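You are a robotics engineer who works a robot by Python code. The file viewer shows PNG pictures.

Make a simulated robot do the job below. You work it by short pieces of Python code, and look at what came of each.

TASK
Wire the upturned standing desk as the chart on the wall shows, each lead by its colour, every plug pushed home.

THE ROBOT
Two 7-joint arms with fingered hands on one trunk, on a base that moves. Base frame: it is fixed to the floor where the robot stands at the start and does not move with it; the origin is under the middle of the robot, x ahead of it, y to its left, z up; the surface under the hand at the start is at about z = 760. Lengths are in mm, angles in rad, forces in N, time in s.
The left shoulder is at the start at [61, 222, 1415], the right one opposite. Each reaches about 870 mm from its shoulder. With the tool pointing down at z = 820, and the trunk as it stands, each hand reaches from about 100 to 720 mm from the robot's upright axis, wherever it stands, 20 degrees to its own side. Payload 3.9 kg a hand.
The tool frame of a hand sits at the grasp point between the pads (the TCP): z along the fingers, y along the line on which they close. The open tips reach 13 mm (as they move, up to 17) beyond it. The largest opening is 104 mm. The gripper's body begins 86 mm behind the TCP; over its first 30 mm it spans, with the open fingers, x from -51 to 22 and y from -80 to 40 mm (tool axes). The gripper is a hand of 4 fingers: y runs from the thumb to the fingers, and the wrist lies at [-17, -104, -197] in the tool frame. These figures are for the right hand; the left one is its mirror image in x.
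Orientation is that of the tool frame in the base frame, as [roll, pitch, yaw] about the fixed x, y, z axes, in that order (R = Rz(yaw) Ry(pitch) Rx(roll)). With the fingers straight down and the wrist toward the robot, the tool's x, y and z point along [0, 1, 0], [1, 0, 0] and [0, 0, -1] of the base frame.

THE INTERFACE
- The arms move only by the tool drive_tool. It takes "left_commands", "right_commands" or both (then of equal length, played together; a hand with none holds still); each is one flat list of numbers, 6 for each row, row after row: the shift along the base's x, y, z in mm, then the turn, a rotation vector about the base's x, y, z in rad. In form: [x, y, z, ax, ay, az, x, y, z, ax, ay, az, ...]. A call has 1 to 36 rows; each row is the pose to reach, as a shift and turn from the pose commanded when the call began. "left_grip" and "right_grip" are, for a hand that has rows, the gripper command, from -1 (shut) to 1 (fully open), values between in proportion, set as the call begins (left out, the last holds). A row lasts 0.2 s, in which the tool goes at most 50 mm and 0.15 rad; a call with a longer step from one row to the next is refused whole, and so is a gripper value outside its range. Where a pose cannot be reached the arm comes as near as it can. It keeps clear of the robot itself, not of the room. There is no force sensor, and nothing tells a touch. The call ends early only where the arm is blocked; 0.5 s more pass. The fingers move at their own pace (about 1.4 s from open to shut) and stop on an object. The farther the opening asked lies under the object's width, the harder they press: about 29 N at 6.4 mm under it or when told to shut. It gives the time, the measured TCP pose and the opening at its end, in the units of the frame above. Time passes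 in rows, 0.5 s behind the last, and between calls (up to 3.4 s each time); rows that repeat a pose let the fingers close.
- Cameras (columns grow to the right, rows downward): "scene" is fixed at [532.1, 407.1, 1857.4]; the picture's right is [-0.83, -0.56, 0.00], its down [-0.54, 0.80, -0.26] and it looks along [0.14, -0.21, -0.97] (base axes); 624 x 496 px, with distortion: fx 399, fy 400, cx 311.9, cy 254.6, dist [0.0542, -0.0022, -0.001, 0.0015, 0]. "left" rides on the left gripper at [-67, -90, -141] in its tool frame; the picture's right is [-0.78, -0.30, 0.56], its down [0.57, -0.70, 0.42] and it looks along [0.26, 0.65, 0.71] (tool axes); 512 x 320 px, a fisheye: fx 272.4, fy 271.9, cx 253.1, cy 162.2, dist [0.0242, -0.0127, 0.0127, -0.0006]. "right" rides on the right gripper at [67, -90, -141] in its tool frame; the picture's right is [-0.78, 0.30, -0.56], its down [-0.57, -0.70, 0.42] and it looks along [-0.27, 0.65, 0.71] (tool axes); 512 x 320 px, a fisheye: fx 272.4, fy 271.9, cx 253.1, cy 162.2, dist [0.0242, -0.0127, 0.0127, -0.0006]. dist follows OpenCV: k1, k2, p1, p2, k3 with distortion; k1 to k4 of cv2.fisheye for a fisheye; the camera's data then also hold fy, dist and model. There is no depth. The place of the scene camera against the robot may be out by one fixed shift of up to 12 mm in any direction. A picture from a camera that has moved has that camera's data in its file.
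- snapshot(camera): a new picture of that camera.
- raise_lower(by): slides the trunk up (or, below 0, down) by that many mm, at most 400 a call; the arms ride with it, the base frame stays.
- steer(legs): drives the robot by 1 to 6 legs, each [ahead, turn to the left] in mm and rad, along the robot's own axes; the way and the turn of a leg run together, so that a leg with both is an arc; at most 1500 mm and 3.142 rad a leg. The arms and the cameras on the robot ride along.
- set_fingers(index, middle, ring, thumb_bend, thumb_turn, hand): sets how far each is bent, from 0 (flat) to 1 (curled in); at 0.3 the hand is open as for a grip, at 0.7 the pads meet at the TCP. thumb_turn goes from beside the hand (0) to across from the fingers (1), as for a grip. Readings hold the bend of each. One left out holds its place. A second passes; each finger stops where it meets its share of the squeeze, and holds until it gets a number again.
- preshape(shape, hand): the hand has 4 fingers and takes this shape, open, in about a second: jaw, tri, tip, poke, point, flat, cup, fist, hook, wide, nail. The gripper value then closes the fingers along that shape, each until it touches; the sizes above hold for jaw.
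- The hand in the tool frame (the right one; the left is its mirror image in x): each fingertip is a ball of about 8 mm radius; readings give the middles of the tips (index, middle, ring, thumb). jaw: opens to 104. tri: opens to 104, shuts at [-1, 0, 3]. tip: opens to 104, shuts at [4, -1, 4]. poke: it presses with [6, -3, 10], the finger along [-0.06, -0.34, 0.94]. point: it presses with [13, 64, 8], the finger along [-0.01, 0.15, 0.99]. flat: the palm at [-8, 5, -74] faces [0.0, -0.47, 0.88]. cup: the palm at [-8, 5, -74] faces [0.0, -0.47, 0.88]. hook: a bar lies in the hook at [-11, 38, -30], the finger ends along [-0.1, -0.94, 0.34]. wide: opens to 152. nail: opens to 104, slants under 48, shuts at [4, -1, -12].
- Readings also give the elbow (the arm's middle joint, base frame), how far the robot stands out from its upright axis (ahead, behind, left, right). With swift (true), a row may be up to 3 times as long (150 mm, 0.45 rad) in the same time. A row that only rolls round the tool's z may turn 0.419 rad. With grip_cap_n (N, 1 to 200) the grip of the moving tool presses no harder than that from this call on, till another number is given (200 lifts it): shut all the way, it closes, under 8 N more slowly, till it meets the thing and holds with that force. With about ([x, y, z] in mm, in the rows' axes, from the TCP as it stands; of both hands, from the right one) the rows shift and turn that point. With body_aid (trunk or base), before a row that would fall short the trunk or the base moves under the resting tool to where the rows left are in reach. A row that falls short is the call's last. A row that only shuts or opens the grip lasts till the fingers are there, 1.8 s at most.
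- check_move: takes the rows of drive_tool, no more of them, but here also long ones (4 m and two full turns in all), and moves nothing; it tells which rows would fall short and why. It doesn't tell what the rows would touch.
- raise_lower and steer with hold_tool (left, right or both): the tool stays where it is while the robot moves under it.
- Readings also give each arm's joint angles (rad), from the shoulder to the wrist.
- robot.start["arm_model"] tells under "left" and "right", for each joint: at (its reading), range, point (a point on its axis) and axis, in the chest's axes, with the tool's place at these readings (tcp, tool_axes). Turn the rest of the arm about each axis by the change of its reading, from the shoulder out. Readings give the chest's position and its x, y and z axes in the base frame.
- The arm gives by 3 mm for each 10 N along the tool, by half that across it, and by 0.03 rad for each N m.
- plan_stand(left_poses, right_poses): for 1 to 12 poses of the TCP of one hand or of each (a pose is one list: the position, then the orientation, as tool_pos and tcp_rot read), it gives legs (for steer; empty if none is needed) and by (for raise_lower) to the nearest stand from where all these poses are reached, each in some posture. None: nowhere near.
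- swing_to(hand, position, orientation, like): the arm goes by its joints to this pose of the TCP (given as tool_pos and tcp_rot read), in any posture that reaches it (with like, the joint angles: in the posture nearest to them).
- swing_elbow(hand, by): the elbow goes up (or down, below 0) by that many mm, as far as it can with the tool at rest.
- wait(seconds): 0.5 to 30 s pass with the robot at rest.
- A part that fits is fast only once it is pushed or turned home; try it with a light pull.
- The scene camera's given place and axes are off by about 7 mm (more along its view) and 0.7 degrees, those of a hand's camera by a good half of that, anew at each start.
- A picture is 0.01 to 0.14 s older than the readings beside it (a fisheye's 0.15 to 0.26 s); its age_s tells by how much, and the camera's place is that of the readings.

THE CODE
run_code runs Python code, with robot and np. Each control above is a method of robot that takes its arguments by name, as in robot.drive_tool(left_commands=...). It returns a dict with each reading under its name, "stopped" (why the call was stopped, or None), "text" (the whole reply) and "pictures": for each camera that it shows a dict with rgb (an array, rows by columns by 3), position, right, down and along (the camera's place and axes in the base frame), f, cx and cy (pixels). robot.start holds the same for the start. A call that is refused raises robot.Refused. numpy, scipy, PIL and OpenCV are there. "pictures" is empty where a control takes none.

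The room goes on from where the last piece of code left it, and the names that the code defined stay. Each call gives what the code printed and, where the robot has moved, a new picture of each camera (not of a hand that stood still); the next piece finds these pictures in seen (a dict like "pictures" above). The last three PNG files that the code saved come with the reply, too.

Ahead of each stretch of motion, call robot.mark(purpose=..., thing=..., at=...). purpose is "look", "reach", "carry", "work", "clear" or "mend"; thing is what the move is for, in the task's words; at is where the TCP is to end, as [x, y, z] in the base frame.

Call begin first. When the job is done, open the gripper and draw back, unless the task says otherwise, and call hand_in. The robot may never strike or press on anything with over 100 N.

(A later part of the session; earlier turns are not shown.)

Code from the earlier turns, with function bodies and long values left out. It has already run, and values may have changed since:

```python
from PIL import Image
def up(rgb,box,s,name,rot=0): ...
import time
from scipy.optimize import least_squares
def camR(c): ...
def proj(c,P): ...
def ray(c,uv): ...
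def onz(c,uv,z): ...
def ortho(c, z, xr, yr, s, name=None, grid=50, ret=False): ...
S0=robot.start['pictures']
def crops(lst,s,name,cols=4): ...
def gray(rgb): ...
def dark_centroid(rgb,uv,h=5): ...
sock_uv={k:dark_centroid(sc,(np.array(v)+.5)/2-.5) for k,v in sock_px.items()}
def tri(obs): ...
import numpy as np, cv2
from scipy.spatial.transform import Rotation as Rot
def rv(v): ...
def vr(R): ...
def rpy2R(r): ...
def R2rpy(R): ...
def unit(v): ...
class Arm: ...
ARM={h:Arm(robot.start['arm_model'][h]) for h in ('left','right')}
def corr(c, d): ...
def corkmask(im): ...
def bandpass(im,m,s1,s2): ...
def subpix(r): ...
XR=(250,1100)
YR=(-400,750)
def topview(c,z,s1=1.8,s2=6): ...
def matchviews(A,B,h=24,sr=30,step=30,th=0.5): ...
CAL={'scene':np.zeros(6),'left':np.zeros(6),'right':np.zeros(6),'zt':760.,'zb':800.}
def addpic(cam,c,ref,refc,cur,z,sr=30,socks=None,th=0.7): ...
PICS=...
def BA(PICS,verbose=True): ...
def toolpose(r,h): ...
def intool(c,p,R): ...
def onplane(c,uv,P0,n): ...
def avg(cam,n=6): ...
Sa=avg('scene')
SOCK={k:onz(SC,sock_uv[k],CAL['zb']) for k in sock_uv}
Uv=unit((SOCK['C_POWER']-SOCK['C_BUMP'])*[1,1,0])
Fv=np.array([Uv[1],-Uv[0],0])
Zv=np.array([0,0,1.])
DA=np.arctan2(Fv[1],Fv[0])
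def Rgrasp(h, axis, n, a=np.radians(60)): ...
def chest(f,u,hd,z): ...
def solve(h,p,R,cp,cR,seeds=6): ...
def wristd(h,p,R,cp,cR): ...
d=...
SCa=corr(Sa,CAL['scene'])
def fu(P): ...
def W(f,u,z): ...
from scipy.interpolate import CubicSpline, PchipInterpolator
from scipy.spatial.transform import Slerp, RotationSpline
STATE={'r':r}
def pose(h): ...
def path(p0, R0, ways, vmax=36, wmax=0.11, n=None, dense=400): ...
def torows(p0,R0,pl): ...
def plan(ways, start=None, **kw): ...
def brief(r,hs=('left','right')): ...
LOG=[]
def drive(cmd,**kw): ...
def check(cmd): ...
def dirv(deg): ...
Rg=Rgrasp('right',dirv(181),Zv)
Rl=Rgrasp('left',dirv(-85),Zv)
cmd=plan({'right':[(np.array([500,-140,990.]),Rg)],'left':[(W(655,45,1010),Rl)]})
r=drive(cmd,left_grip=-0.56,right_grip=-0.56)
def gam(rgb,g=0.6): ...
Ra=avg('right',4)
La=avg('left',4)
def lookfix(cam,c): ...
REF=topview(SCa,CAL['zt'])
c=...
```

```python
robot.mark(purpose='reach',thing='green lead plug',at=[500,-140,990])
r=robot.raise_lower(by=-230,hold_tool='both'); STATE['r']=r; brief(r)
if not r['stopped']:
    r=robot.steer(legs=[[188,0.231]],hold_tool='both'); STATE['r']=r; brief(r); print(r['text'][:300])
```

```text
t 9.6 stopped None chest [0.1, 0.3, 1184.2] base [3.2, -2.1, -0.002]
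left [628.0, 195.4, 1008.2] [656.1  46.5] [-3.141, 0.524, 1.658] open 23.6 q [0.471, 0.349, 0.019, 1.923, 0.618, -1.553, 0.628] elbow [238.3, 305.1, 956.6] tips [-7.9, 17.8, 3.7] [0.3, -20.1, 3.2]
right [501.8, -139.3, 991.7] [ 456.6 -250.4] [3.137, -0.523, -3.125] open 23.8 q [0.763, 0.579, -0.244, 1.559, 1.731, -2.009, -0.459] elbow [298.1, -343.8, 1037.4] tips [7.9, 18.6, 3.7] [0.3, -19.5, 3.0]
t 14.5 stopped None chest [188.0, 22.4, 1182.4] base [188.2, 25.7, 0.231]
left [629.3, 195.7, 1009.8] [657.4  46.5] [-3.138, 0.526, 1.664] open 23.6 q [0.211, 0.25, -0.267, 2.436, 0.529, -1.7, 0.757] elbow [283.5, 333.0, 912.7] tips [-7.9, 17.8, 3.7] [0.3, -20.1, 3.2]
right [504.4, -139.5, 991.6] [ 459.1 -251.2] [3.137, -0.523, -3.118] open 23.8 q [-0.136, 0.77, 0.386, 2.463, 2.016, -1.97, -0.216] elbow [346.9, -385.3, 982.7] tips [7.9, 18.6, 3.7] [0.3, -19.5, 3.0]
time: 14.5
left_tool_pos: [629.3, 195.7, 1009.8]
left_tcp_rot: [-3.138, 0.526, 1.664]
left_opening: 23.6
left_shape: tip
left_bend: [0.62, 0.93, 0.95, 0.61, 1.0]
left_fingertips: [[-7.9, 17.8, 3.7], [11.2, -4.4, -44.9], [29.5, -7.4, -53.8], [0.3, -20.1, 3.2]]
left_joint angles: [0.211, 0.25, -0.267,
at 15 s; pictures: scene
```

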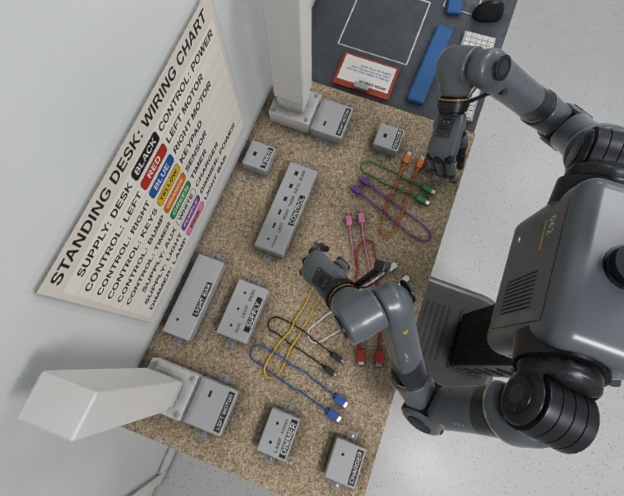

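```python
lib3=r'''
def hit_box(o,d,lo,hi):
    with np.errstate(divide='ignore',invalid='ignore'):
        t1=(lo-o)/d;t2=(hi-o)/d
    tn=np.minimum(t1,t2);tf=np.maximum(t1,t2)
    k=tn.argmax(1);a=tn.max(1);b=tf.min(1)
    return np.where((a<b)&(a>0),a,np.inf),k
def hit_cone(o,d,x0,x1,r0,r1):
    k=(r1-r0)/(x1-x0);ro=r0+k*(o[0]-x0)
    A=d[:,1]**2+d[:,2]**2-(k*d[:,0])**2;B=o[1]*d[:,1]+o[2]*d[:,2]-ro*k*d[:,0];C=o[1]**2+o[2]**2-ro**2
    D=B*B-A*C
    with np.errstate(divide='ignore',invalid='ignore'):
        t=(-B-np.sqrt(np.maximum(D,0)))/A;x=o[0]+t*d[:,0]
        t=np.where((D>0)&(x>=x0)&(x<=x1)&(t>0),t,np.inf)
        nz=(o[2]+t*d[:,2]);ny=(o[1]+t*d[:,1]);f=np.zeros(len(t),int)
        ang=np.arctan2(nz,ny)-np.arctan2(o[2],o[1]);ang=(ang+np.pi)%(2*np.pi)-np.pi
        f=np.where(np.nan_to_num(ang)>0,1,2)
        for xe,re in ((x0,r0),(x1,r1)):
            te=(xe-o[0])/d[:,0];ok=((o[1]+te*d[:,1])**2+(o[2]+te*d[:,2])**2<re*re)&(te>0)&(te<t)
            t=np.where(ok,te,t);f=np.where(ok,0,f)
    return t,f
def render(o,d,P,R,D):
    # plug axes in R: x to the tip, y width, z thickness. D: L,W,H,TL,TW,TH (TH<=0: round)
    o=R.T@(o-P);d=d@R;L,Wd,H,TL,TW,TH=D
    t0,k0=hit_box(o,d,-np.array([L,Wd,H])/2,np.array([L,Wd,H])/2)
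    if TH>0:t1,k1=hit_box(o,d,np.array([L/2-.1,-TW/2,-TH/2]),np.array([L/2+TL,TW/2,TH/2]))
    else:t1,k1=hit_cone(o,d,L/2-.1,L/2+TL,TW/2,TW/2)
    t2,k2=hit_cone(o,d,-L/2-16,-L/2+.1,2.2,3.8)
    T=np.stack([t0,t1,t2]);j=T.argmin(0);lab=np.choose(j,[1+k0,4+k1,7+0*k2])
    return np.where(np.isfinite(T.min(0)),lab,0)
def corners(P,R,D,tip=False):
    L,Wd,H,TL,TW,TH=D;TH=TH if TH>0 else TW
    g=np.array([[a,b,c] for a in (-1,1) for b in (-1,1) for c in (-1,1)],float)
    q=g*[TL/2,TW/2,TH/2]+[L/2+TL/2,0,0] if tip else g*[L/2,Wd/2,H/2]
    return P+q@R.T
EDG=[(i,j) for i in range(8) for j in range(i+1,8) if bin(i^j).count('1')==1]
class View:
    def __init__(s,c,P,R,D,mask=None,ss=4,psf=0.8,pad=9):
        s.c=c;s.ss=ss;s.psf=psf
        uv=proj(c,np.vstack([corners(P,R,D),corners(P,R,D,True),P-R[:,0]*(D[0]/2+14)]))
        Hh,Ww=c['rgb'].shape[:2]
        s.u0,s.v0=np.maximum(np.floor(uv.min(0)).astype(int)-pad,0);s.u1,s.v1=np.minimum(np.ceil(uv.max(0)).astype(int)+pad,[Ww,Hh])
        s.im=c['rgb'][s.v0:s.v1,s.u0:s.u1].astype(np.float32);s.h,s.w=s.im.shape[:2]
        uu,vv=np.meshgrid(s.u0+(np.arange(s.w*ss)+.5)/ss-.5,s.v0+(np.arange(s.h*ss)+.5)/ss-.5)
        jit=np.random.default_rng(1).uniform(-.5,.5,uu.shape+(2,))/ss
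        s.d=ray(c,np.stack([uu,vv],-1)+jit).reshape(-1,3)
        s.mask=np.ones((s.h,s.w),bool) if mask is None else mask[s.v0:s.v1,s.u0:s.u1]
    def layers(s,P,R,D):
        lab=render(s.c['position'],s.d,P,R,D).reshape(s.h*s.ss,s.w*s.ss)
        A=np.stack([cv2.resize((lab==k).astype(np.float32),(s.w,s.h),interpolation=cv2.INTER_AREA) for k in range(1,8)],-1)
        return np.stack([cv2.GaussianBlur(A[...,k],(0,0),s.psf) for k in range(7)],-1)
    def update(s,P,R,D,band=3):
        A=s.layers(P,R,D);al=A.sum(-1)
        out=((al<0.06)&s.mask).astype(np.float32)
        bg=np.stack([cv2.GaussianBlur(s.im[...,k]*out,(0,0),1.6) for k in range(3)],-1);wt=cv2.GaussianBlur(out,(0,0),1.6)[...,None]
        bg2=np.stack([cv2.GaussianBlur(s.im[...,k]*out,(0,0),5) for k in range(3)],-1)/(cv2.GaussianBlur(out,(0,0),5)[...,None]+1e-6)
        s.bg=(bg+0.01*bg2)/(wt+0.01)
        s.sel=(cv2.dilate((A[...,:6].sum(-1)+0.6*A[...,6]>0.5).astype(np.uint8),np.ones((2*band+1,)*2))>0)&s.mask
        y=(s.im-(1-al)[...,None]*s.bg)[s.sel];X=A[s.sel]
        body=np.average(s.im[s.sel],axis=0,weights=X[:,:3].sum(1)**6+1e-9);tip=np.average(s.im[s.sel],axis=0,weights=X[:,3:6].sum(1)**6+1e-9)
        pri=np.array([body]*3+[tip]*3+[body]);lam=1.5
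        s.col=np.linalg.solve(X.T@X+lam*np.eye(7),X.T@y+lam*pri)
        e=y-X@s.col;C=e.T@e/len(e)+np.eye(3)*6;s.Wh=np.linalg.cholesky(np.linalg.inv(C));s.rms=np.sqrt((e**2).mean())
    def synth(s,P,R,D):
        A=s.layers(P,R,D);return (1-A.sum(-1))[...,None]*s.bg+A@s.col
    def res(s,P,R,D):
        e=(s.synth(P,R,D)-s.im)[s.sel]@s.Wh
        return (e/(1+(e**2).sum(1,keepdims=True)/16)**0.25).ravel()*0.35
    def show(s,P,R,D,size=400,g=0.7):
        k=size/max(s.w,s.h);M=np.array([[k,0,k/2-.5],[0,k,k/2-.5]])
        f=lambda a:cv2.warpAffine(gam(np.clip(a,0,255),g),M,(size,size),flags=cv2.INTER_CUBIC)
        im=f(s.im*np.where(s.mask,1,0.6)[...,None]);sy=f(s.synth(P,R,D))
        for tip in (False,True):
            q=(proj(s.c,corners(P,R,D,tip))-[s.u0,s.v0]+.5)*k-.5
            for i,j in EDG: cv2.line(im,tuple((q[i]*16).astype(int)),tuple((q[j]*16).astype(int)),(255,0,255) if tip else (255,255,255),1,cv2.LINE_AA,4)
        return np.vstack([im,sy])
def fitplug(views,fn,x0,step,prior=None,iters=8):
    # fn(x)-> list of (P,R,D), one for each view
    x=np.array(x0,float);step=np.array(step,float)
    for it in range(iters):
        for v,m in zip(views,fn(x)): v.update(*m)
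        F=lambda x:np.concatenate([v.res(*m) for v,m in zip(views,fn(x))]+([prior(x)] if prior else []))
        for k in range(2):
            r0=F(x);J=np.stack([(F(x+np.eye(len(x))[i]*step)-F(x-np.eye(len(x))[i]*step))/2 for i in range(len(x))],1)
            Hs=J.T@J+1e-3*np.eye(len(x));dx=-np.linalg.solve(Hs,J.T@r0);n=np.abs(dx).max()
            x=x+dx*step*min(1,4/n)*1.3
    for v,m in zip(views,fn(x)): v.update(*m)
    return x,np.sqrt(np.diag(np.linalg.inv(Hs)))*step
def showfit(views,ms,name,size=400):
    Image.fromarray(np.hstack([v.show(*m,size=size) for v,m in zip(views,ms)])).save(name)
def lying(x,y,yaw,D,dz=0,pitch=0,roll=0):
    R=rv([0,0,yaw])@rv([0,pitch,0])@rv([roll,0,0]);return np.array([x,y,CAL['zt']+D[2]/2+dz]),R,D
'''
open('lib3.py','w').write(lib3);exec(lib3)
def piccam(p): return corr(corr(p['c'],CAL[p['cam']]),p['d'])
SC=corr(Sa,CAL['scene'])
cams=[SC,piccam(PICS[0]),piccam(PICS[3])]
D0=np.array([26,16,14,11,12,8.])
g1=onz(SC,np.array([420.5,199.5]),CAL['zt']+10);g2=onz(SC,np.array([426.5,188.7]),CAL['zt']+10);print(g1,g2)
views=[View(c,*lying(g[0],g[1],np.pi,D0),psf=0.6 if c is SC else 0.8) for g in (g1,g2) for c in cams]
fn=lambda x:[lying(x[0],x[1],x[2],x[6:12],x[12])]*3+[lying(x[3],x[4],x[5],x[6:12],x[12])]*3
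t0=time.time()
x,sd=fitplug(views,fn,np.r_[g1[:2],np.pi,g2[:2],np.pi,D0,0],[.4,.4,.03]*2+[.5]*7)
print(np.round(x,2),np.round(sd,2),time.time()-t0); showfit(views,fn(x),'a.png',280)
```

```text
[ 534.57567321 -148.93726017  769.30970197] [ 537.21743865 -187.57538638  769.30970197]
[ 534.72 -151.47    3.22  537.27 -189.77    3.23   27.46   15.06   10.3    12.37   11.67    4.99    1.37] [0.11 0.09 0.   0.11 0.1  0.01 0.17 0.14 0.3  0.19 0.19 0.4  0.26] 30.28661060333252
at 15 s; pictures: a.png
```

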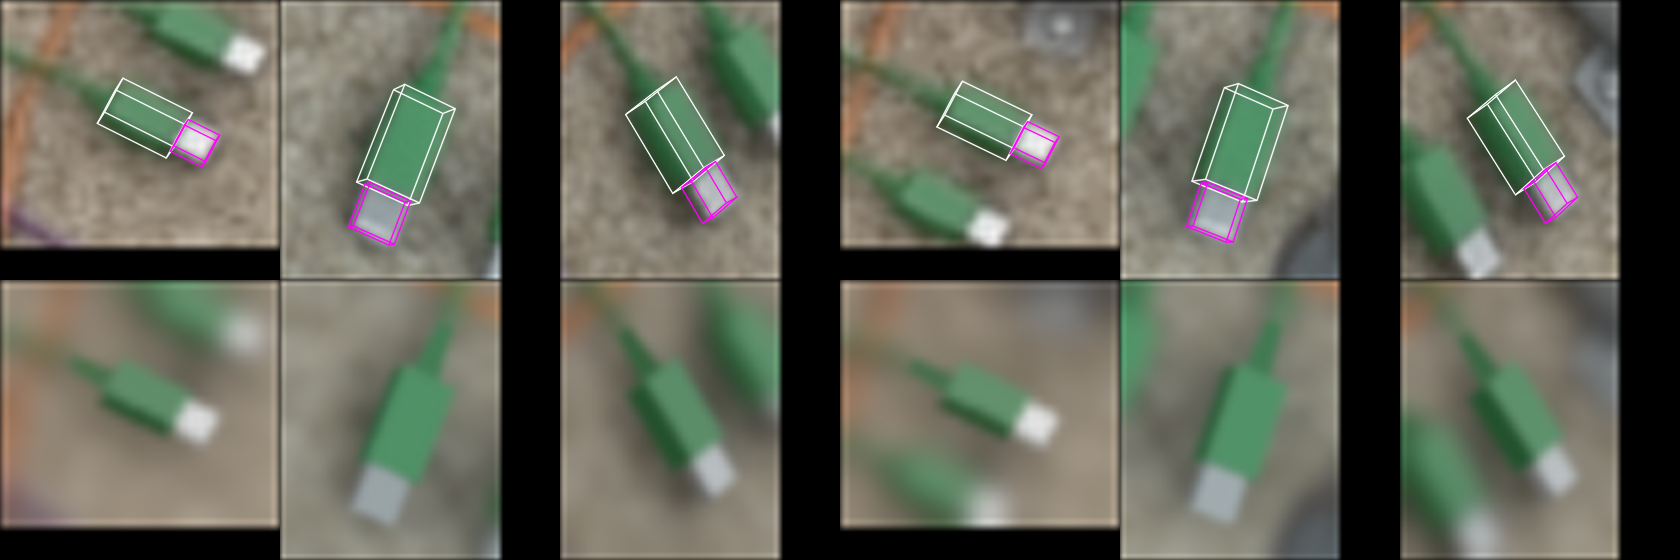

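```python
pk=PICS[2]; cR_=piccam(pk)
# true left tool pose from its calibrated camera
def tool_from_cam(h,c_true,c_nom,r):
    p,R=toolpose(r,h); cn=corr(c_nom,CAL[h]); Rn=camR(cn).T; Rt=camR(c_true).T
    dR=Rt@Rn.T; return c_true['position']+dR@(p-cn['position']),dR@R
pl,Rl_=tool_from_cam('left',piccam(PICS[3]),PICS[3]['c'],PICS[3]['r'])
cc=intool(cR_,pl,Rl_); print(cc['position'])
z14=lambda u,v:(np.array([u,v])+.5)/14-.5+[360,0]
print((proj(cc,np.array(PICS[3]['r']['left_fingertips']))-[360,0]+.5)*14)
for nm,uv,x in [('itip',(660,800),-8),('iDIP',(765,715),-9),('iPIP',(875,525),-12),('iMCP',(890,150),-14),('ttip',(320,700),0),('tIP',(288,505),0),('tMCP',(285,205),0),('mDIP',(615,550),11),('mPIP',(745,590),11),('rDIP',(525,500),33),('mtip',(480,350),11)]:
    print(nm,np.round(onplane(cc,z14(*uv),[x,0,0],np.array([1.,0,0])),1))
im=np.array(Image.fromarray(gam(pk['c']['rgb'])[0:75,360:445]).resize((85*14,75*14),Image.BICUBIC)).astype(float)
im=np.clip((im-60)*2.2,0,255).astype(np.uint8)
for q in (proj(cc,np.array(PICS[3]['r']['left_fingertips']))-[360,0]+.5)*14: cv2.circle(im,tuple(q.astype(int)),6,(255,0,0),2)
Image.fromarray(im).save('a.png')
```

```text
[-426.39335364 -143.43917504   87.58203469]
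[[641.2772418  795.59599477]
 [490.47692084 355.54193833]
 [428.96484667 306.65285081]
 [312.77398432 691.85150174]]
itip [-8.  20.2  3.5]
iDIP [ -9.  30. -10.]
iPIP [-12.   37.2 -35.1]
iMCP [-14.   29.7 -78.1]
ttip [  0.  -19.1   3.9]
tIP [  0.  -27.6 -16.6]
tMCP [  0.  -34.8 -50.7]
mDIP [ 11.   15.4 -27.3]
mPIP [ 11.   32.5 -28.3]
rDIP [ 33.   10.6 -35.2]
mtip [ 11.   -5.8 -45. ]
at 15 s; pictures: a.png
```

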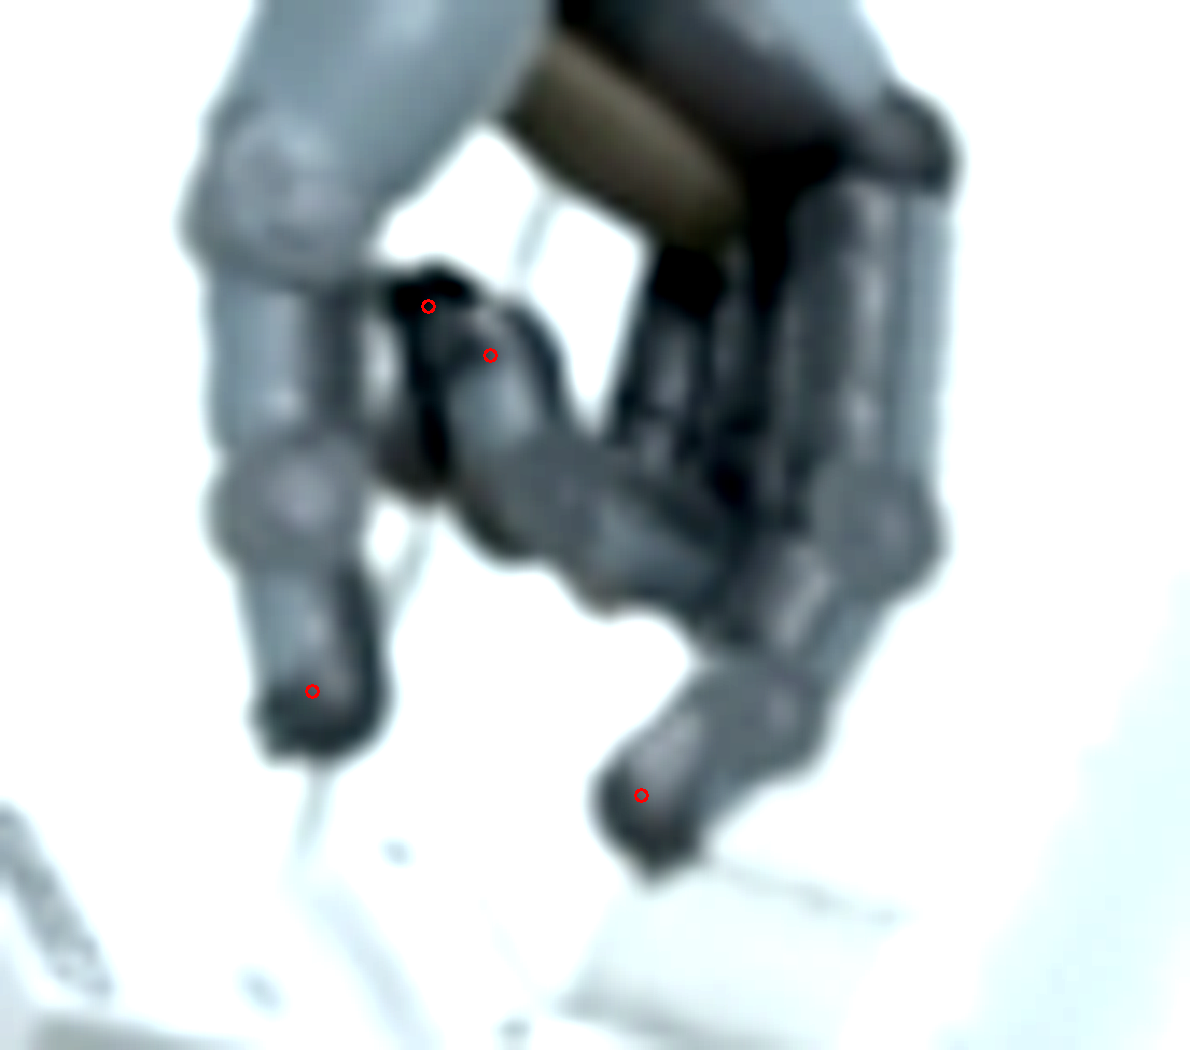

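```python
TIPS={'right':(np.array([7.5,15.,3.7]),np.array([0.3,-15.7,3.0])),'left':(np.array([-7.5,15.,3.7]),np.array([-0.3,-15.7,3.0]))}
AA=np.radians(55)
def pinchframe(h):
    i,t=TIPS[h];y=unit(i-t);z=unit(np.array([0,0,1.])-y*y[2]);return (i+t)/2,np.array([np.cross(y,z),y,z]).T
def toolfor(h,pinch,axis,n,a=None):
    pc,Rp=pinchframe(h);R=Rgrasp(h,axis,n,AA if a is None else a)@Rp.T
    return pinch-R@pc,R
def resock():
    global SOCK,Uv,Fv,DA
    s=corr(S0['scene'],CAL['scene']);SOCK={k:onz(s,sock_uv[k],CAL['zb']) for k in sock_uv}
    Uv=unit((SOCK['C_POWER']-SOCK['C_BUMP'])*[1,1,0]); Fv=np.array([Uv[1],-Uv[0],0]); DA=np.arctan2(Fv[1],Fv[0])
resock()
GD=np.array([27.5,15.5,12.5,12,11.7,7.]); gp=x.copy()
d=dirv(np.degrees(gp[2])); pin=np.r_[gp[:2],CAL['zt']+10]-2.5*d
pg,Rg=toolfor('right',pin,d,Zv)
pi_,Ri=toolfor('right',SOCK['C_TIMER']+Zv*45,-Zv,-Fv); pt_,Rt_=toolfor('right',SOCK['TIMER']+Zv*15,-Zv,-Fv)
p0,R0_=pose('right')
def longrows(h,ways):
    p0,R0=pose(h);return {h+'_commands':torows(p0,R0,ways)}
mid=Slerp([0,1],Rot.from_matrix([Rg,Ri]))(0.5).as_matrix()
c=check(longrows('right',[(pg+Zv*40,Rg),(pg,Rg),(pg+Zv*50,Rg),((pg+pi_)/2+Zv*70,mid),(pi_,Ri),(pt_+Zv*40,Ri),(pt_,Ri)]))
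def simq(h,pl,q=None):
    r=STATE['r'];cp=np.array(r['chest position']);cR=np.array(r['chest axes']).T;q=np.array(r[h+'_joint angles']) if q is None else q;out=[]
    for p,R in pl:
        q,e=ARM[h].ik(cR.T@(p-cp),cR.T@R,q,it=8,null=0.03);out.append(np.r_[q,e,fu(cp+cR@ARM[h].fk(q,True)[2][3]),(cp+cR@ARM[h].fk(q,True)[2][3])[2]])
    return np.array(out)
print(np.round(simq('right',path(p0,R0_,[(pg,Rg),(pg+Zv*50,Rg),((pg+pi_)/2+Zv*70,mid),(pi_,Ri)])),2)[::2])
```

```text
Traceback (most recent call last):
  File "code19", line 14, in <module>
    GD=np.array([27.5,15.5,12.5,12,11.7,7.]); gp=x.copy()
                                                 ^^^^^^
AttributeError: 'int' object has no attribute 'copy'
at 15 s; pictures: none, as the robot has not moved
```

```python
gp=np.array([534.72,-151.47,3.22,537.27,-189.77,3.23])
d=dirv(np.degrees(gp[2])); pin=np.r_[gp[:2],CAL['zt']+10]-2.5*d
pg,Rg=toolfor('right',pin,d,Zv)
pi_,Ri=toolfor('right',SOCK['C_TIMER']+Zv*45,-Zv,-Fv); pt_,Rt_=toolfor('right',SOCK['TIMER']+Zv*15,-Zv,-Fv)
p0,R0_=pose('right')
def longrows(h,ways):
    p0,R0=pose(h);return {h+'_commands':torows(p0,R0,ways)}
mid=Slerp([0,1],Rot.from_matrix([Rg,Ri]))(0.5).as_matrix()
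c=check(longrows('right',[(pg+Zv*40,Rg),(pg,Rg),(pg+Zv*50,Rg),((pg+pi_)/2+Zv*70,mid),(pi_,Ri),(pt_+Zv*40,Ri),(pt_,Ri)]))
def simq(h,pl,q=None):
    r=STATE['r'];cp=np.array(r['chest position']);cR=np.array(r['chest axes']).T;q=np.array(r[h+'_joint angles']) if q is None else q;out=[]
    for p,R in pl:
        q,e=ARM[h].ik(cR.T@(p-cp),cR.T@R,q,it=8,null=0.03);el=cp+cR@ARM[h].fk(q,True)[2][3];out.append(np.r_[q,e,fu(el),el[2]])
    return np.array(out)
print(np.round(simq('right',path(p0,R0_,[(pg,Rg),(pg+Zv*50,Rg),((pg+pi_)/2+Zv*70,mid),(pi_,Ri)])),2)[::2])
```

```text
every row is in reach
right fingertips at the last pose, as now bent (base frame): [[1001.0, 29.0, 810.0], [975.0, -3.0, 850.0], [982.0, -11.0, 868.0], [1010.0, -9.0, 810.0]]
[[  -0.2     0.9     0.35    2.44    2.01   -1.85   -0.31    0.    235.7  -476.6  1009.16]
 [  -0.27    1.02    0.16    2.35    1.89   -1.65   -0.49    0.    223.5  -493.1  1036.04]
 [  -0.24    1.06   -0.06    2.21    1.78   -1.51   -0.6     0.    232.6  -496.   1039.27]
 [  -0.14    1.04   -0.26    2.03    1.69   -1.42   -0.62    0.    252.5  -489.7  1026.81]
 [  -0.19    1.15   -0.14    2.16    1.79   -1.4    -0.54    0.    247.6  -507.3  1059.19]
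 [  -0.21    1.19   -0.08    2.28    1.72   -1.28   -0.56    0.    245.6  -512.4  1070.99]
 [  -0.07    1.16   -0.16    2.29    1.58   -1.18   -0.55    0.    273.8  -508.3  1062.  ]
 [   0.09    1.09   -0.29    2.25    1.39   -1.07   -0.56    0.    307.9  -496.1  1045.26]
 [   0.17    1.01   -0.4     2.21    1.18   -0.95   -0.61    0.    326.9  -480.6  1026.59]
 [   0.22    0.91   -0.49    2.12    0.96   -0.8    -0.69    0.    341.6  -459.6  1004.42]
 [   0.26    0.78   -0.57    1.98    0.78   -0.63   -0.79    0.    355.3  -431.9   981.08]
 [   0.3     0.66   -0.63    1.8     0.66   -0.42   -0.92    0.    369.4  -402.6   963.54]]
at 15 s; pictures: scene
```

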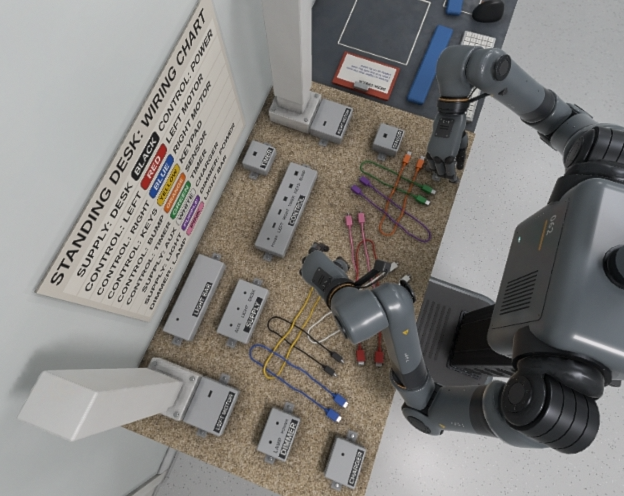

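```python
robot.mark(purpose='reach',thing='green lead, first plug',at=[float(v) for v in pg])
r=drive(plan({'right':[(pg+Zv*30,Rg)]}),right_grip=-0.58)
print(pg+Zv*30,R2rpy(Rg))
Ra=avg('right',3); up(gam(Ra['rgb'],0.75),(100,100,400,320),5,'a.png')
```

```text
t 16.5 stopped None chest [188.4, 20.8, 1181.2] base [188.2, 25.7, 0.231]
right [543.1, -151.6, 798.2] [ 493.9 -272. ] [-3.001, -0.602, 2.942] open 23.9 q [-0.182, 0.942, -0.127, 2.084, 1.646, -1.559, -0.536] elbow [340.9, -409.2, 1008.1] tips [7.9, 18.6, 3.7] [0.3, -19.5, 3.0]
[ 542.33532757 -151.49755302  799.81949784] [-3.00415775 -0.5974977   2.9402516 ]
at 17 s; pictures: scene, right, a.png
```

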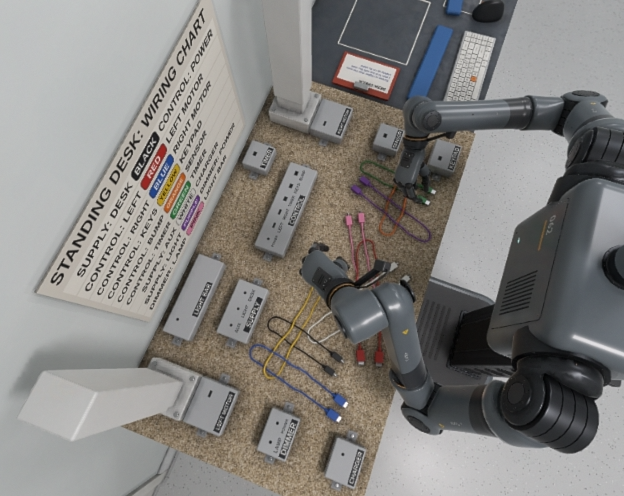

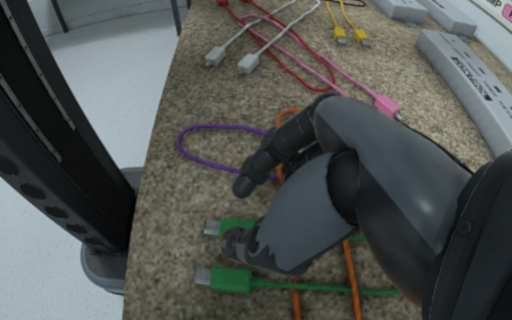

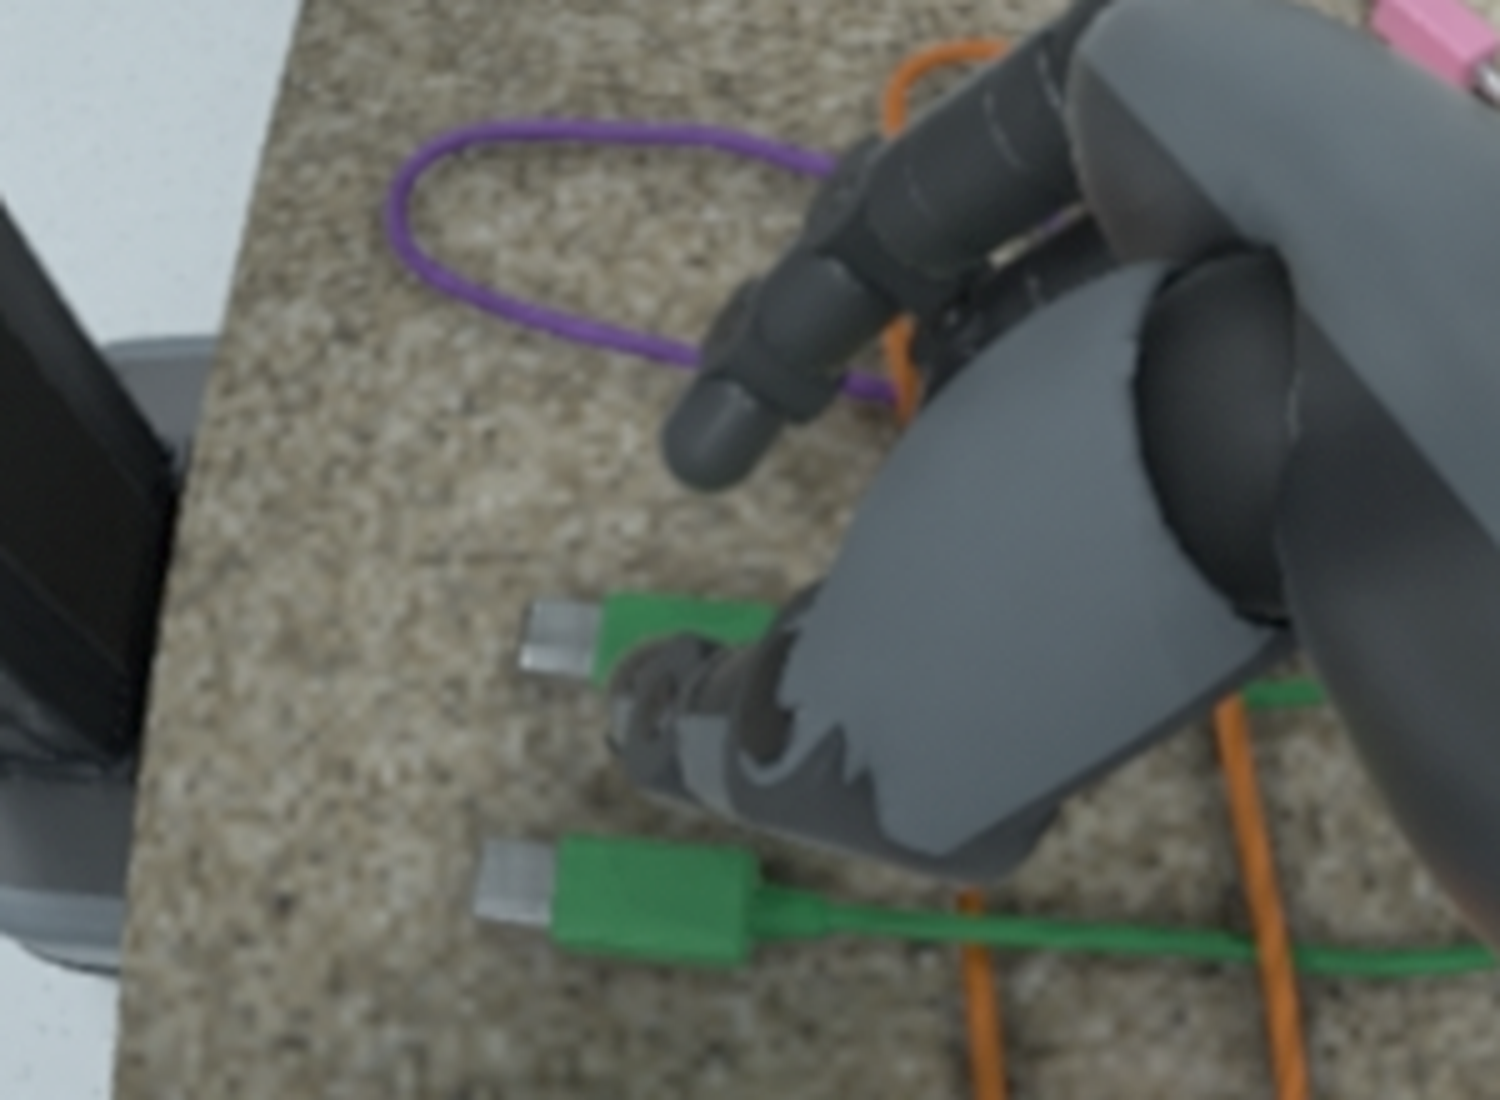

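```python
def makeref():
    global REF,REFC,REFZ
    REFC=corr(SA0,CAL['scene']);REFZ=CAL['zt'];REF=topview(REFC,REFZ)
SA0=dict(S0['scene']); SA0['rgb']=Sa['rgb']; makeref()
def handmask(c):
    # pixels covered by the own hand: dark and bluish grey
    f=cv2.GaussianBlur(c['rgb'].astype(np.float32),(0,0),1.0);r_,g_,b_=f[...,0],f[...,1],f[...,2]
    return (b_-r_>-6)&(f.max(-1)-f.min(-1)<26)&(f.mean(-1)<125)
def corkmatch(cam,c,cur,sr=6,step=16,h=15,th=0.7):
    im=ortho(cur,REFZ,XR,YR,1,grid=0);m=cv2.erode(corkmask(im).astype(np.uint8),np.ones((5,5)))
    m=matchviews(REF,(bandpass(im,m,2.1,6),m,im),h=h,sr=sr,step=step,th=th)
    if len(m)==0: return np.zeros((0,2)),np.zeros((0,2))
    suv=proj(REFC,np.c_[m[:,:2],np.full(len(m),REFZ)]); uv=proj(cur,np.c_[m[:,2:4],np.full(len(m),REFZ)])
    return suv,uv
def locate(cam,c,r=None,socks=None,add=False,verbose=True):
    base=corr(c,CAL[cam]);s=corr(S0['scene'],CAL['scene']);d=np.zeros(6);sp=np.r_[[0.0025]*3,[0.8]*3]
    for it,sr in enumerate((8,4)):
        suv,uv=corkmatch(cam,c,corr(base,d),sr=sr)
        P=onz(s,suv,CAL['zt']) if len(suv) else np.zeros((0,3))
        Q=np.array([SOCK[k] for k in (socks or {})]).reshape(-1,3);qv=np.array(list((socks or {}).values())).reshape(-1,2)
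        def res(d):
            cc=corr(base,d);e=(proj(cc,P)-uv).ravel()/0.25 if len(P) else np.zeros(0)
            return np.r_[d/sp,e/(1+(e/2)**2)**0.5,(proj(cc,Q)-qv).ravel()/0.15 if len(Q) else []]
        o=least_squares(res,d,x_scale=sp);d=o.x
    p_=dict(cam=cam,c=c,suv=suv,uv=uv,socks=socks or {},d=d,r=r or STATE['r'])
    cc=corr(base,d)
    if verbose: print(cam,'matches',len(uv),'med',np.round(np.median(np.abs(proj(cc,P)-uv)),2) if len(P) else None,'d',np.round(d,4))
    if add: PICS.append(p_)
    return cc,p_
t0=time.time()
cc,p_=locate('right',Ra,add=True); print(time.time()-t0)
BA(PICS); resock(); makeref()
cc=piccam(PICS[-1]); ptrue,Rtrue=tool_from_cam('right',cc,Ra,r); print(ptrue,R2rpy(Rtrue))
ct=intool(cc,ptrue,Rtrue)
im=np.array(Image.fromarray(gam(Ra['rgb'])[160:280,200:300]).resize((1000,1200),Image.BICUBIC))
for tp in (r['right_fingertips'][0],r['right_fingertips'][3]):
    q=(proj(ct,np.array(tp))-[200,160]+.5)*10; cv2.circle(im,tuple(q.astype(int)),int(10*272*8/np.linalg.norm(tp-ct['position'])),(255,0,0),1)
Image.fromarray(im).save('a.png')
```

```text
right matches 327 med 0.11 d [ 0.0014  0.0017  0.0013 -0.5089 -0.0179 -2.1651]
1.9728915691375732
scene [ 0.0069  0.0025  0.0023 -5.3025  0.3874 12.7926]
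left [-0.0107  0.004  -0.0025 -1.073   3.2389  3.3379]
right [-0.0031  0.0039 -0.0002  3.3005  0.7956  0.6954]
zt 757.8991
zb 794.462
sd [0.0006 0.0007 0.0021 1.2647 1.1337 2.4866 0.0016 0.0018 0.002  1.1518 1.1148 1.2705 0.0012 0.0016 0.002  0.8569 1.2407 1.0187 1.718  1.6848]
right 154 med 0.064 sock [-0.12 -0.11 -0.1  -0.08  0.03  0.01  0.07 -0.01  0.13  0.12  0.12  0.07 -0.01  0.06] d [-0.0001 -0.0003 -0.0006  0.3532  0.1103  0.2396]
left 204 med 0.065 sock [ 0.02  0.03 -0.1   0.    0.1  -0.11  0.02 -0.05  0.17 -0.09  0.04 -0.15  0.13 -0.03 -0.01 -0.08] d [-0.0017  0.0032 -0.0012  0.1424  0.512   0.3645]
right 40 med 0.056 sock [] d [-0.0015  0.0003 -0.0004  0.0488 -0.3313  0.7412]
left 131 med 0.061 sock [] d [-0.     -0.0025  0.0008 -0.2277 -0.2597 -0.2287]
right 327 med 0.086 sock [] d [ 0.0011  0.0006  0.0011 -0.1434  0.2835 -0.9519]
[ 543.1393623  -152.2134246   798.88584847] [-3.00212538 -0.60254303  2.94143896]
at 17 s; pictures: a.png
```

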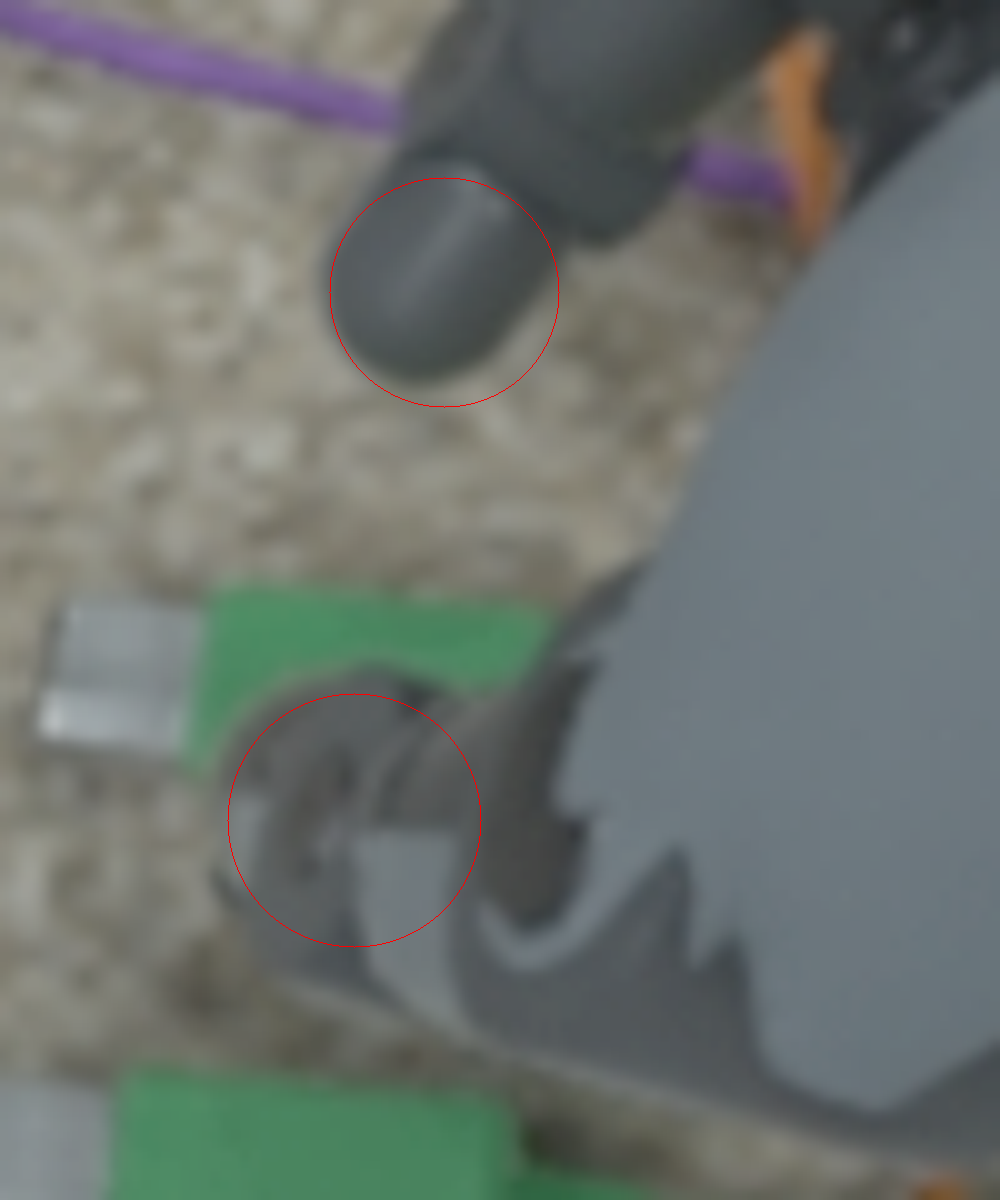

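```python
from scipy.ndimage import map_coordinates
def ballfit(c,uv,angs,r0=9.7):
    g=cv2.GaussianBlur(gray(c['rgb']),(0,0),0.6);uv=np.array(uv,float)
    for it in range(4):
        pts=[]
        for a in np.radians(angs):
            rr=np.arange(r0-3,r0+3,0.1);e=np.array([np.cos(a),np.sin(a)]);v=map_coordinates(g,[uv[1]+rr*e[1],uv[0]+rr*e[0]],order=3)
            pts.append(uv+e*rr[np.argmax(np.gradient(v))])
        pts=np.array(pts);o=least_squares(lambda x:np.linalg.norm(pts-x[:2],axis=1)-x[2],np.r_[uv,r0],loss='soft_l1',f_scale=0.2);uv=o.x[:2];r0=o.x[2]
    return uv,r0
bR=ballfit(Ra,(242.3,187.7),np.arange(45,215,6)); bL=ballfit(PICS[3]['c'],(256,186),np.arange(-35,135,6)); print(bR,bL)
def nomtool(p): return intool(p['c'],*toolpose(p['r'],p['cam']))
CT={'right':nomtool(PICS[4]),'left':nomtool(PICS[3])}
for q in PICS[2:]: print(q['cam'],np.round(nomtool(q)['position'],2),np.round(nomtool(q)['along'],4))
FT=[('right',np.array([7.9,18.3,3.7]),bR[0]),('left',np.array([-7.9,18.2,3.7]),bL[0])]
def BA(PICS,verbose=True):
    n=len(PICS)
    x0=np.r_[CAL['scene'],CAL['left'],CAL['right'],CAL['zt'],CAL['zb'],np.concatenate([p['d'] for p in PICS])]
    ss=np.r_[[0.008]*3,8,8,12];sh=np.r_[[0.005]*3,2.5,2.5,3.5];sp=np.r_[[0.002]*3,[0.7]*3]
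    def res(x,split=False):
        s=corr(S0['scene'],x[:6]);out=[x[:6]/ss,x[6:12]/sh,x[12:18]/sh,[(x[18]-760)/8]];rr=[]
        for h,P,uv in FT: out.append((proj(corr(CT[h],x[6:12] if h=='left' else x[12:18]),P)-uv)/0.6)
        for i,p in enumerate(PICS):
            d=x[20+6*i:26+6*i];c=corr(corr(p['c'],x[6:12] if p['cam']=='left' else x[12:18]),d)
            out.append(d/sp)
            if 'sr' not in p: p['sr']=ray(S0['scene'],p['suv'])@camR(S0['scene']).T
            rs_=p['sr']@camR(s);P=s['position']+rs_*((x[18]-s['position'][2])/rs_[:,2])[:,None]
            e=(proj(c,P)-p['uv']).ravel()
            e2=np.array([proj(c,onz(s,sock_uv[k],x[19]))-v for k,v in p['socks'].items()]).ravel()
            rr.append((e,e2)); e=e/0.25; e=e/(1+(e/2)**2)**0.5*min(1,(100/max(1,len(P)))**.5)
            out+= [e,e2/0.2]
        return rr if split else np.concatenate(out)
    r=least_squares(res,x0,x_scale=np.r_[ss,sh,sh,5,5,np.tile(sp,n)],max_nfev=8)
    x=r.x;CAL.update(scene=x[:6],left=x[6:12],right=x[12:18],zt=x[18],zb=x[19])
    for i,p in enumerate(PICS):p['d']=x[20+6*i:26+6*i]
    if verbose:
        for k in CAL: print(k,np.round(CAL[k],4))
        for p,(e,e2) in zip(PICS,res(x,True)): print(p['cam'],len(e)//2,'med',np.round(np.median(np.abs(e)),3),'sock',np.round(np.abs(e2).max(),2) if len(e2) else '','d',np.round(p['d'],4))
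    resock();makeref()
BA(PICS)
cc=piccam(PICS[4]);SC=corr(Sa,CAL['scene'])
hm=~(cv2.dilate(handmask(Ra).astype(np.uint8),np.ones((3,3)))>0)
hm2=np.ones_like(hm); cv2.fillPoly(hm2.view(np.uint8),[np.array([[219,238],[224,228],[237,223],[248,226],[258,214],[300,200],[300,270],[226,262]])],0)
cams=[piccam(PICS[0]),piccam(PICS[3]),cc]
g1=onz(SC,np.array([420.5,199.5]),CAL['zt']+10);g2=onz(SC,np.array([426.5,188.7]),CAL['zt']+10)
views=[View(c,*lying(g[0],g[1],3.22,GD),mask=hm2 if c is cc else None,ss=3) for g in (g1,g2) for c in cams]
fn=lambda x:[lying(x[0],x[1],x[2],x[6:12],x[12])]*3+[lying(x[3],x[4],x[5],x[6:12],x[12])]*3
xg,sd=fitplug(views,fn,np.r_[g1[0],g1[1]-2,3.22,g2[0],g2[1]-2,3.22,GD,0],[.4,.4,.03]*2+[.5]*7,iters=5)
print(np.round(xg,2),np.round(sd,2)); showfit(views,fn(xg),'a.png',280)
print(tool_from_cam('right',cc,Ra,r)[0])
```

```text
(array([241.65938799, 188.04973128]), np.float64(10.061014928470316)) (array([255.55440038, 185.47490547]), np.float64(10.48714227245654))
right [  64.65  -90.09 -141.26] [-0.2628  0.6491  0.7139]
left [ -68.49  -91.16 -141.  ] [0.2652 0.6492 0.7129]
right [  67.03  -88.63 -139.7 ] [-0.2646  0.649   0.7133]
scene [ 0.0055  0.0034  0.0029 -6.8906 -2.1162 12.5905]
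left [-0.0106  0.004  -0.0018 -1.0784  1.7804  3.7993]
right [-0.0035  0.0046  0.0003  4.2756  1.1505  0.6024]
zt 758.1005
zb 794.6527
right 154 med 0.056 sock 0.13 d [ 0.0003 -0.0011 -0.0004  0.0137 -0.5935  0.9538]
left 204 med 0.065 sock 0.15 d [-0.0018  0.003  -0.0011  0.0508  0.7187  0.1868]
right 40 med 0.059 sock  d [-0.001  -0.0002 -0.0003 -0.244  -0.3062  0.4033]
left 131 med 0.059 sock  d [-0.0007 -0.0022  0.0008 -0.0855 -0.0616 -0.0782]
right 327 med 0.092 sock  d [ 0.0014  0.0004  0.001  -0.5142  0.169  -1.2949]
[ 534.78 -151.86    3.22  537.29 -190.31    3.23   26.94   15.4    10.08   12.     11.65    5.1     2.17] [0.07 0.05 0.   0.05 0.03 0.   0.09 0.08 0.25 0.11 0.13 0.3  0.19]
[ 542.75292885 -152.33488421  799.26508575]
at 17 s; pictures: a.png
```

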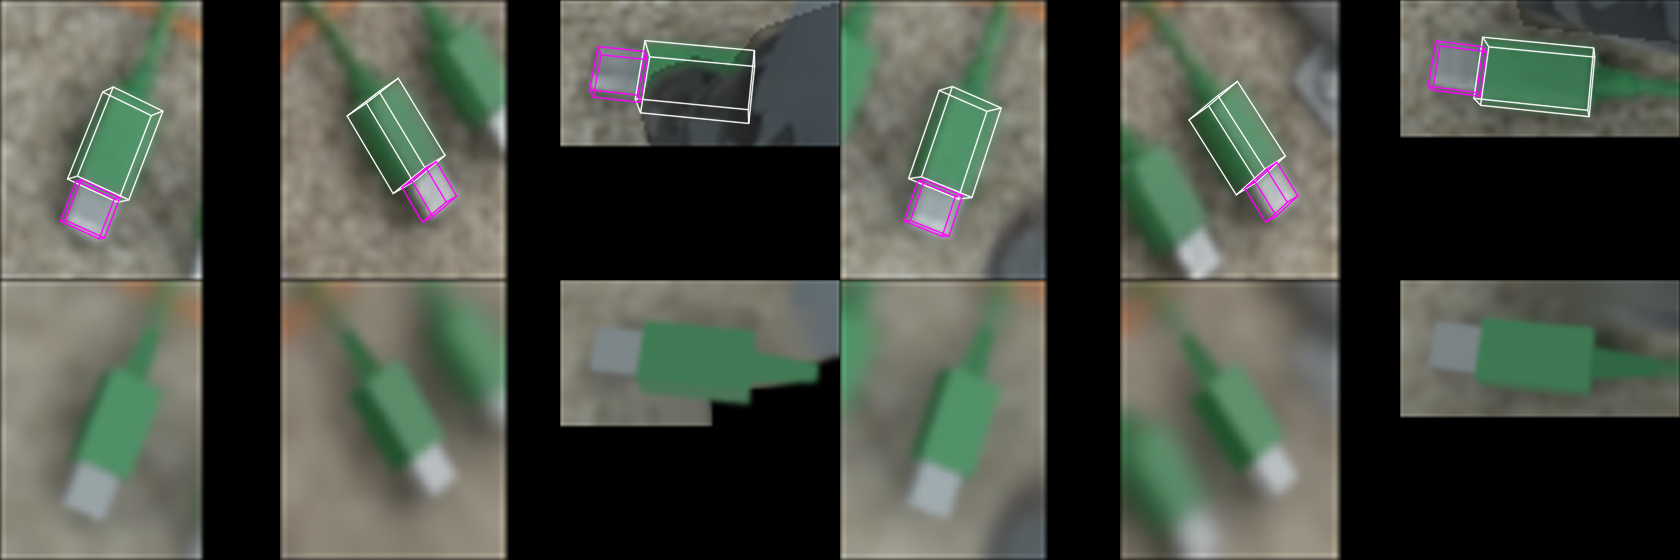

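```python
Rm=Rot.from_matrix(np.array([[-0.7758,0.2953,-0.5576],[-0.572,-0.7012,0.4247],[-0.265,0.649,0.713]]).T).as_matrix()
Ml=np.diag([-1,1,1.])@Rm@np.diag([-1,1,1.])
MOUNT={'right':(np.array([67,-90,-141.]),Rm),'left':(np.array([-67,-90,-141.]),Ml)}
def setpose(c,p,R):
    c=dict(c);c['position']=np.array(p,float);c['right'],c['down'],c['along']=np.array(R).T;return c
def fuse(h,c,r):
    p,R=toolpose(r,h);p2=p+R@MOUNT[h][0];R2=R@MOUNT[h][1];R1=Rot.from_matrix(camR(c).T).as_matrix()
    return setpose(c,(c['position']+p2)/2,rv(vr(R2@R1.T)/2)@R1)
CT={h:setpose(PICS[0]['c'],*MOUNT[h]) for h in MOUNT}
PICS[0]['r']=PICS[1]['r']=robot.start
for q in PICS: q['c']=fuse(q['cam'],q['c'],q['r'])
def tool_of(h,cc):
    m=corr(CT[h],CAL[h]);R=camR(cc).T@camR(m);return cc['position']-R@m['position'],R
BA(PICS)
cc=piccam(PICS[4]); pT,RT=tool_of('right',cc); print(pT,R2rpy(RT))
def look(h,n=3,add=False,socks=None):
    c=fuse(h,avg(h,n),STATE['r']);cc,p_=locate(h,c,add=add,socks=socks);return cc
def refit_lying(cams,x0,D,masks=None,dz=0,iters=4,name='a.png'):
    views=[View(c,*lying(*x0,D,dz),mask=(masks[i] if masks else None),ss=3,psf=0.8 if c['model']=='fisheye' else 0.6) for i,c in enumerate(cams)]
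    fn=lambda x:[lying(x[0],x[1],x[2],D,dz)]*len(cams)
    x,sd=fitplug(views,fn,x0,[.4,.4,.03],iters=iters);print('plug',np.round(x,2),np.round(sd,2))
    if name: showfit(views,fn(x),name,300)
    return x
GD=xg[6:12].copy();GDZ=xg[12]
x1=refit_lying([piccam(PICS[0]),piccam(PICS[3]),cc],xg[:3],GD,[None,None,hm2],GDZ)
d=dirv(np.degrees(x1[2])); pin=np.r_[x1[:2],CAL['zt']+10]-2.5*d
pg,Rg=toolfor('right',pin,d,Zv); print(pg-pT,vr(Rg@RT.T))
if np.linalg.norm(pg-pT+[0,0,31])<4:
    r=drive(plan({'right':[(pg,Rg)]},start={'right':(pT,RT)},vmax=10))
    cc=look('right',add=True); pT,RT=tool_of('right',cc); print(pg-pT,vr(Rg@RT.T)); up(gam(cc['rgb'],0.75),(150,140,350,300),7,'b.png')
```

```text
scene [ 0.0055  0.0034  0.0025 -6.0167 -2.3128 14.0416]
left [-0.0106  0.004  -0.0019  0.2599  1.6811  3.0797]
right [-0.003   0.0043 -0.0002  4.0208  0.777   1.0641]
zt 758.8268
zb 795.3075
right 154 med 0.055 sock 0.13 d [-0.0001 -0.0007 -0.0002  0.1955 -0.371   0.6462]
left 204 med 0.066 sock 0.15 d [-0.0018  0.0026 -0.0007 -0.3028  0.4309  0.2266]
right 40 med 0.051 sock  d [-0.0012  0.0001 -0.0007  0.0928  0.2673  0.3409]
left 131 med 0.058 sock  d [-0.0007 -0.0025  0.0005 -0.0433  0.1746 -0.1387]
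right 327 med 0.094 sock  d [ 0.0012  0.0001  0.001  -0.7416 -0.1159 -0.9474]
[ 542.05174478 -151.29776511  798.55990999] [-3.00240105 -0.60307451  2.9424133 ]
plug [ 534.5  -151.79    3.22] [0.06 0.05 0.  ]
[  0.06637963  -0.50646374 -29.22330502] [ 0.00031584 -0.00575346 -0.00155717]
t 18.0 stopped None chest [187.9, 21.0, 1181.3] base [188.2, 25.7, 0.231]
right [542.4, -152.8, 771.2] [ 492.9 -273.2] [-3.001, -0.596, 2.934] open 24.3 q [-0.18, 0.916, -0.176, 2.03, 1.597, -1.524, -0.588] elbow [341.1, -403.9, 1000.4] tips [7.9, 18.6, 3.7] [1.1, -20.2, 2.8]
right matches 290 med 0.09 d [-0.0016  0.0011 -0.0015 -1.1367  0.4923  0.6697]
[ 1.00033343  1.36773355 -0.20229085] [0.00362303 0.00320538 0.00481233]
at 18 s; pictures: scene, right, a.png, b.png
```

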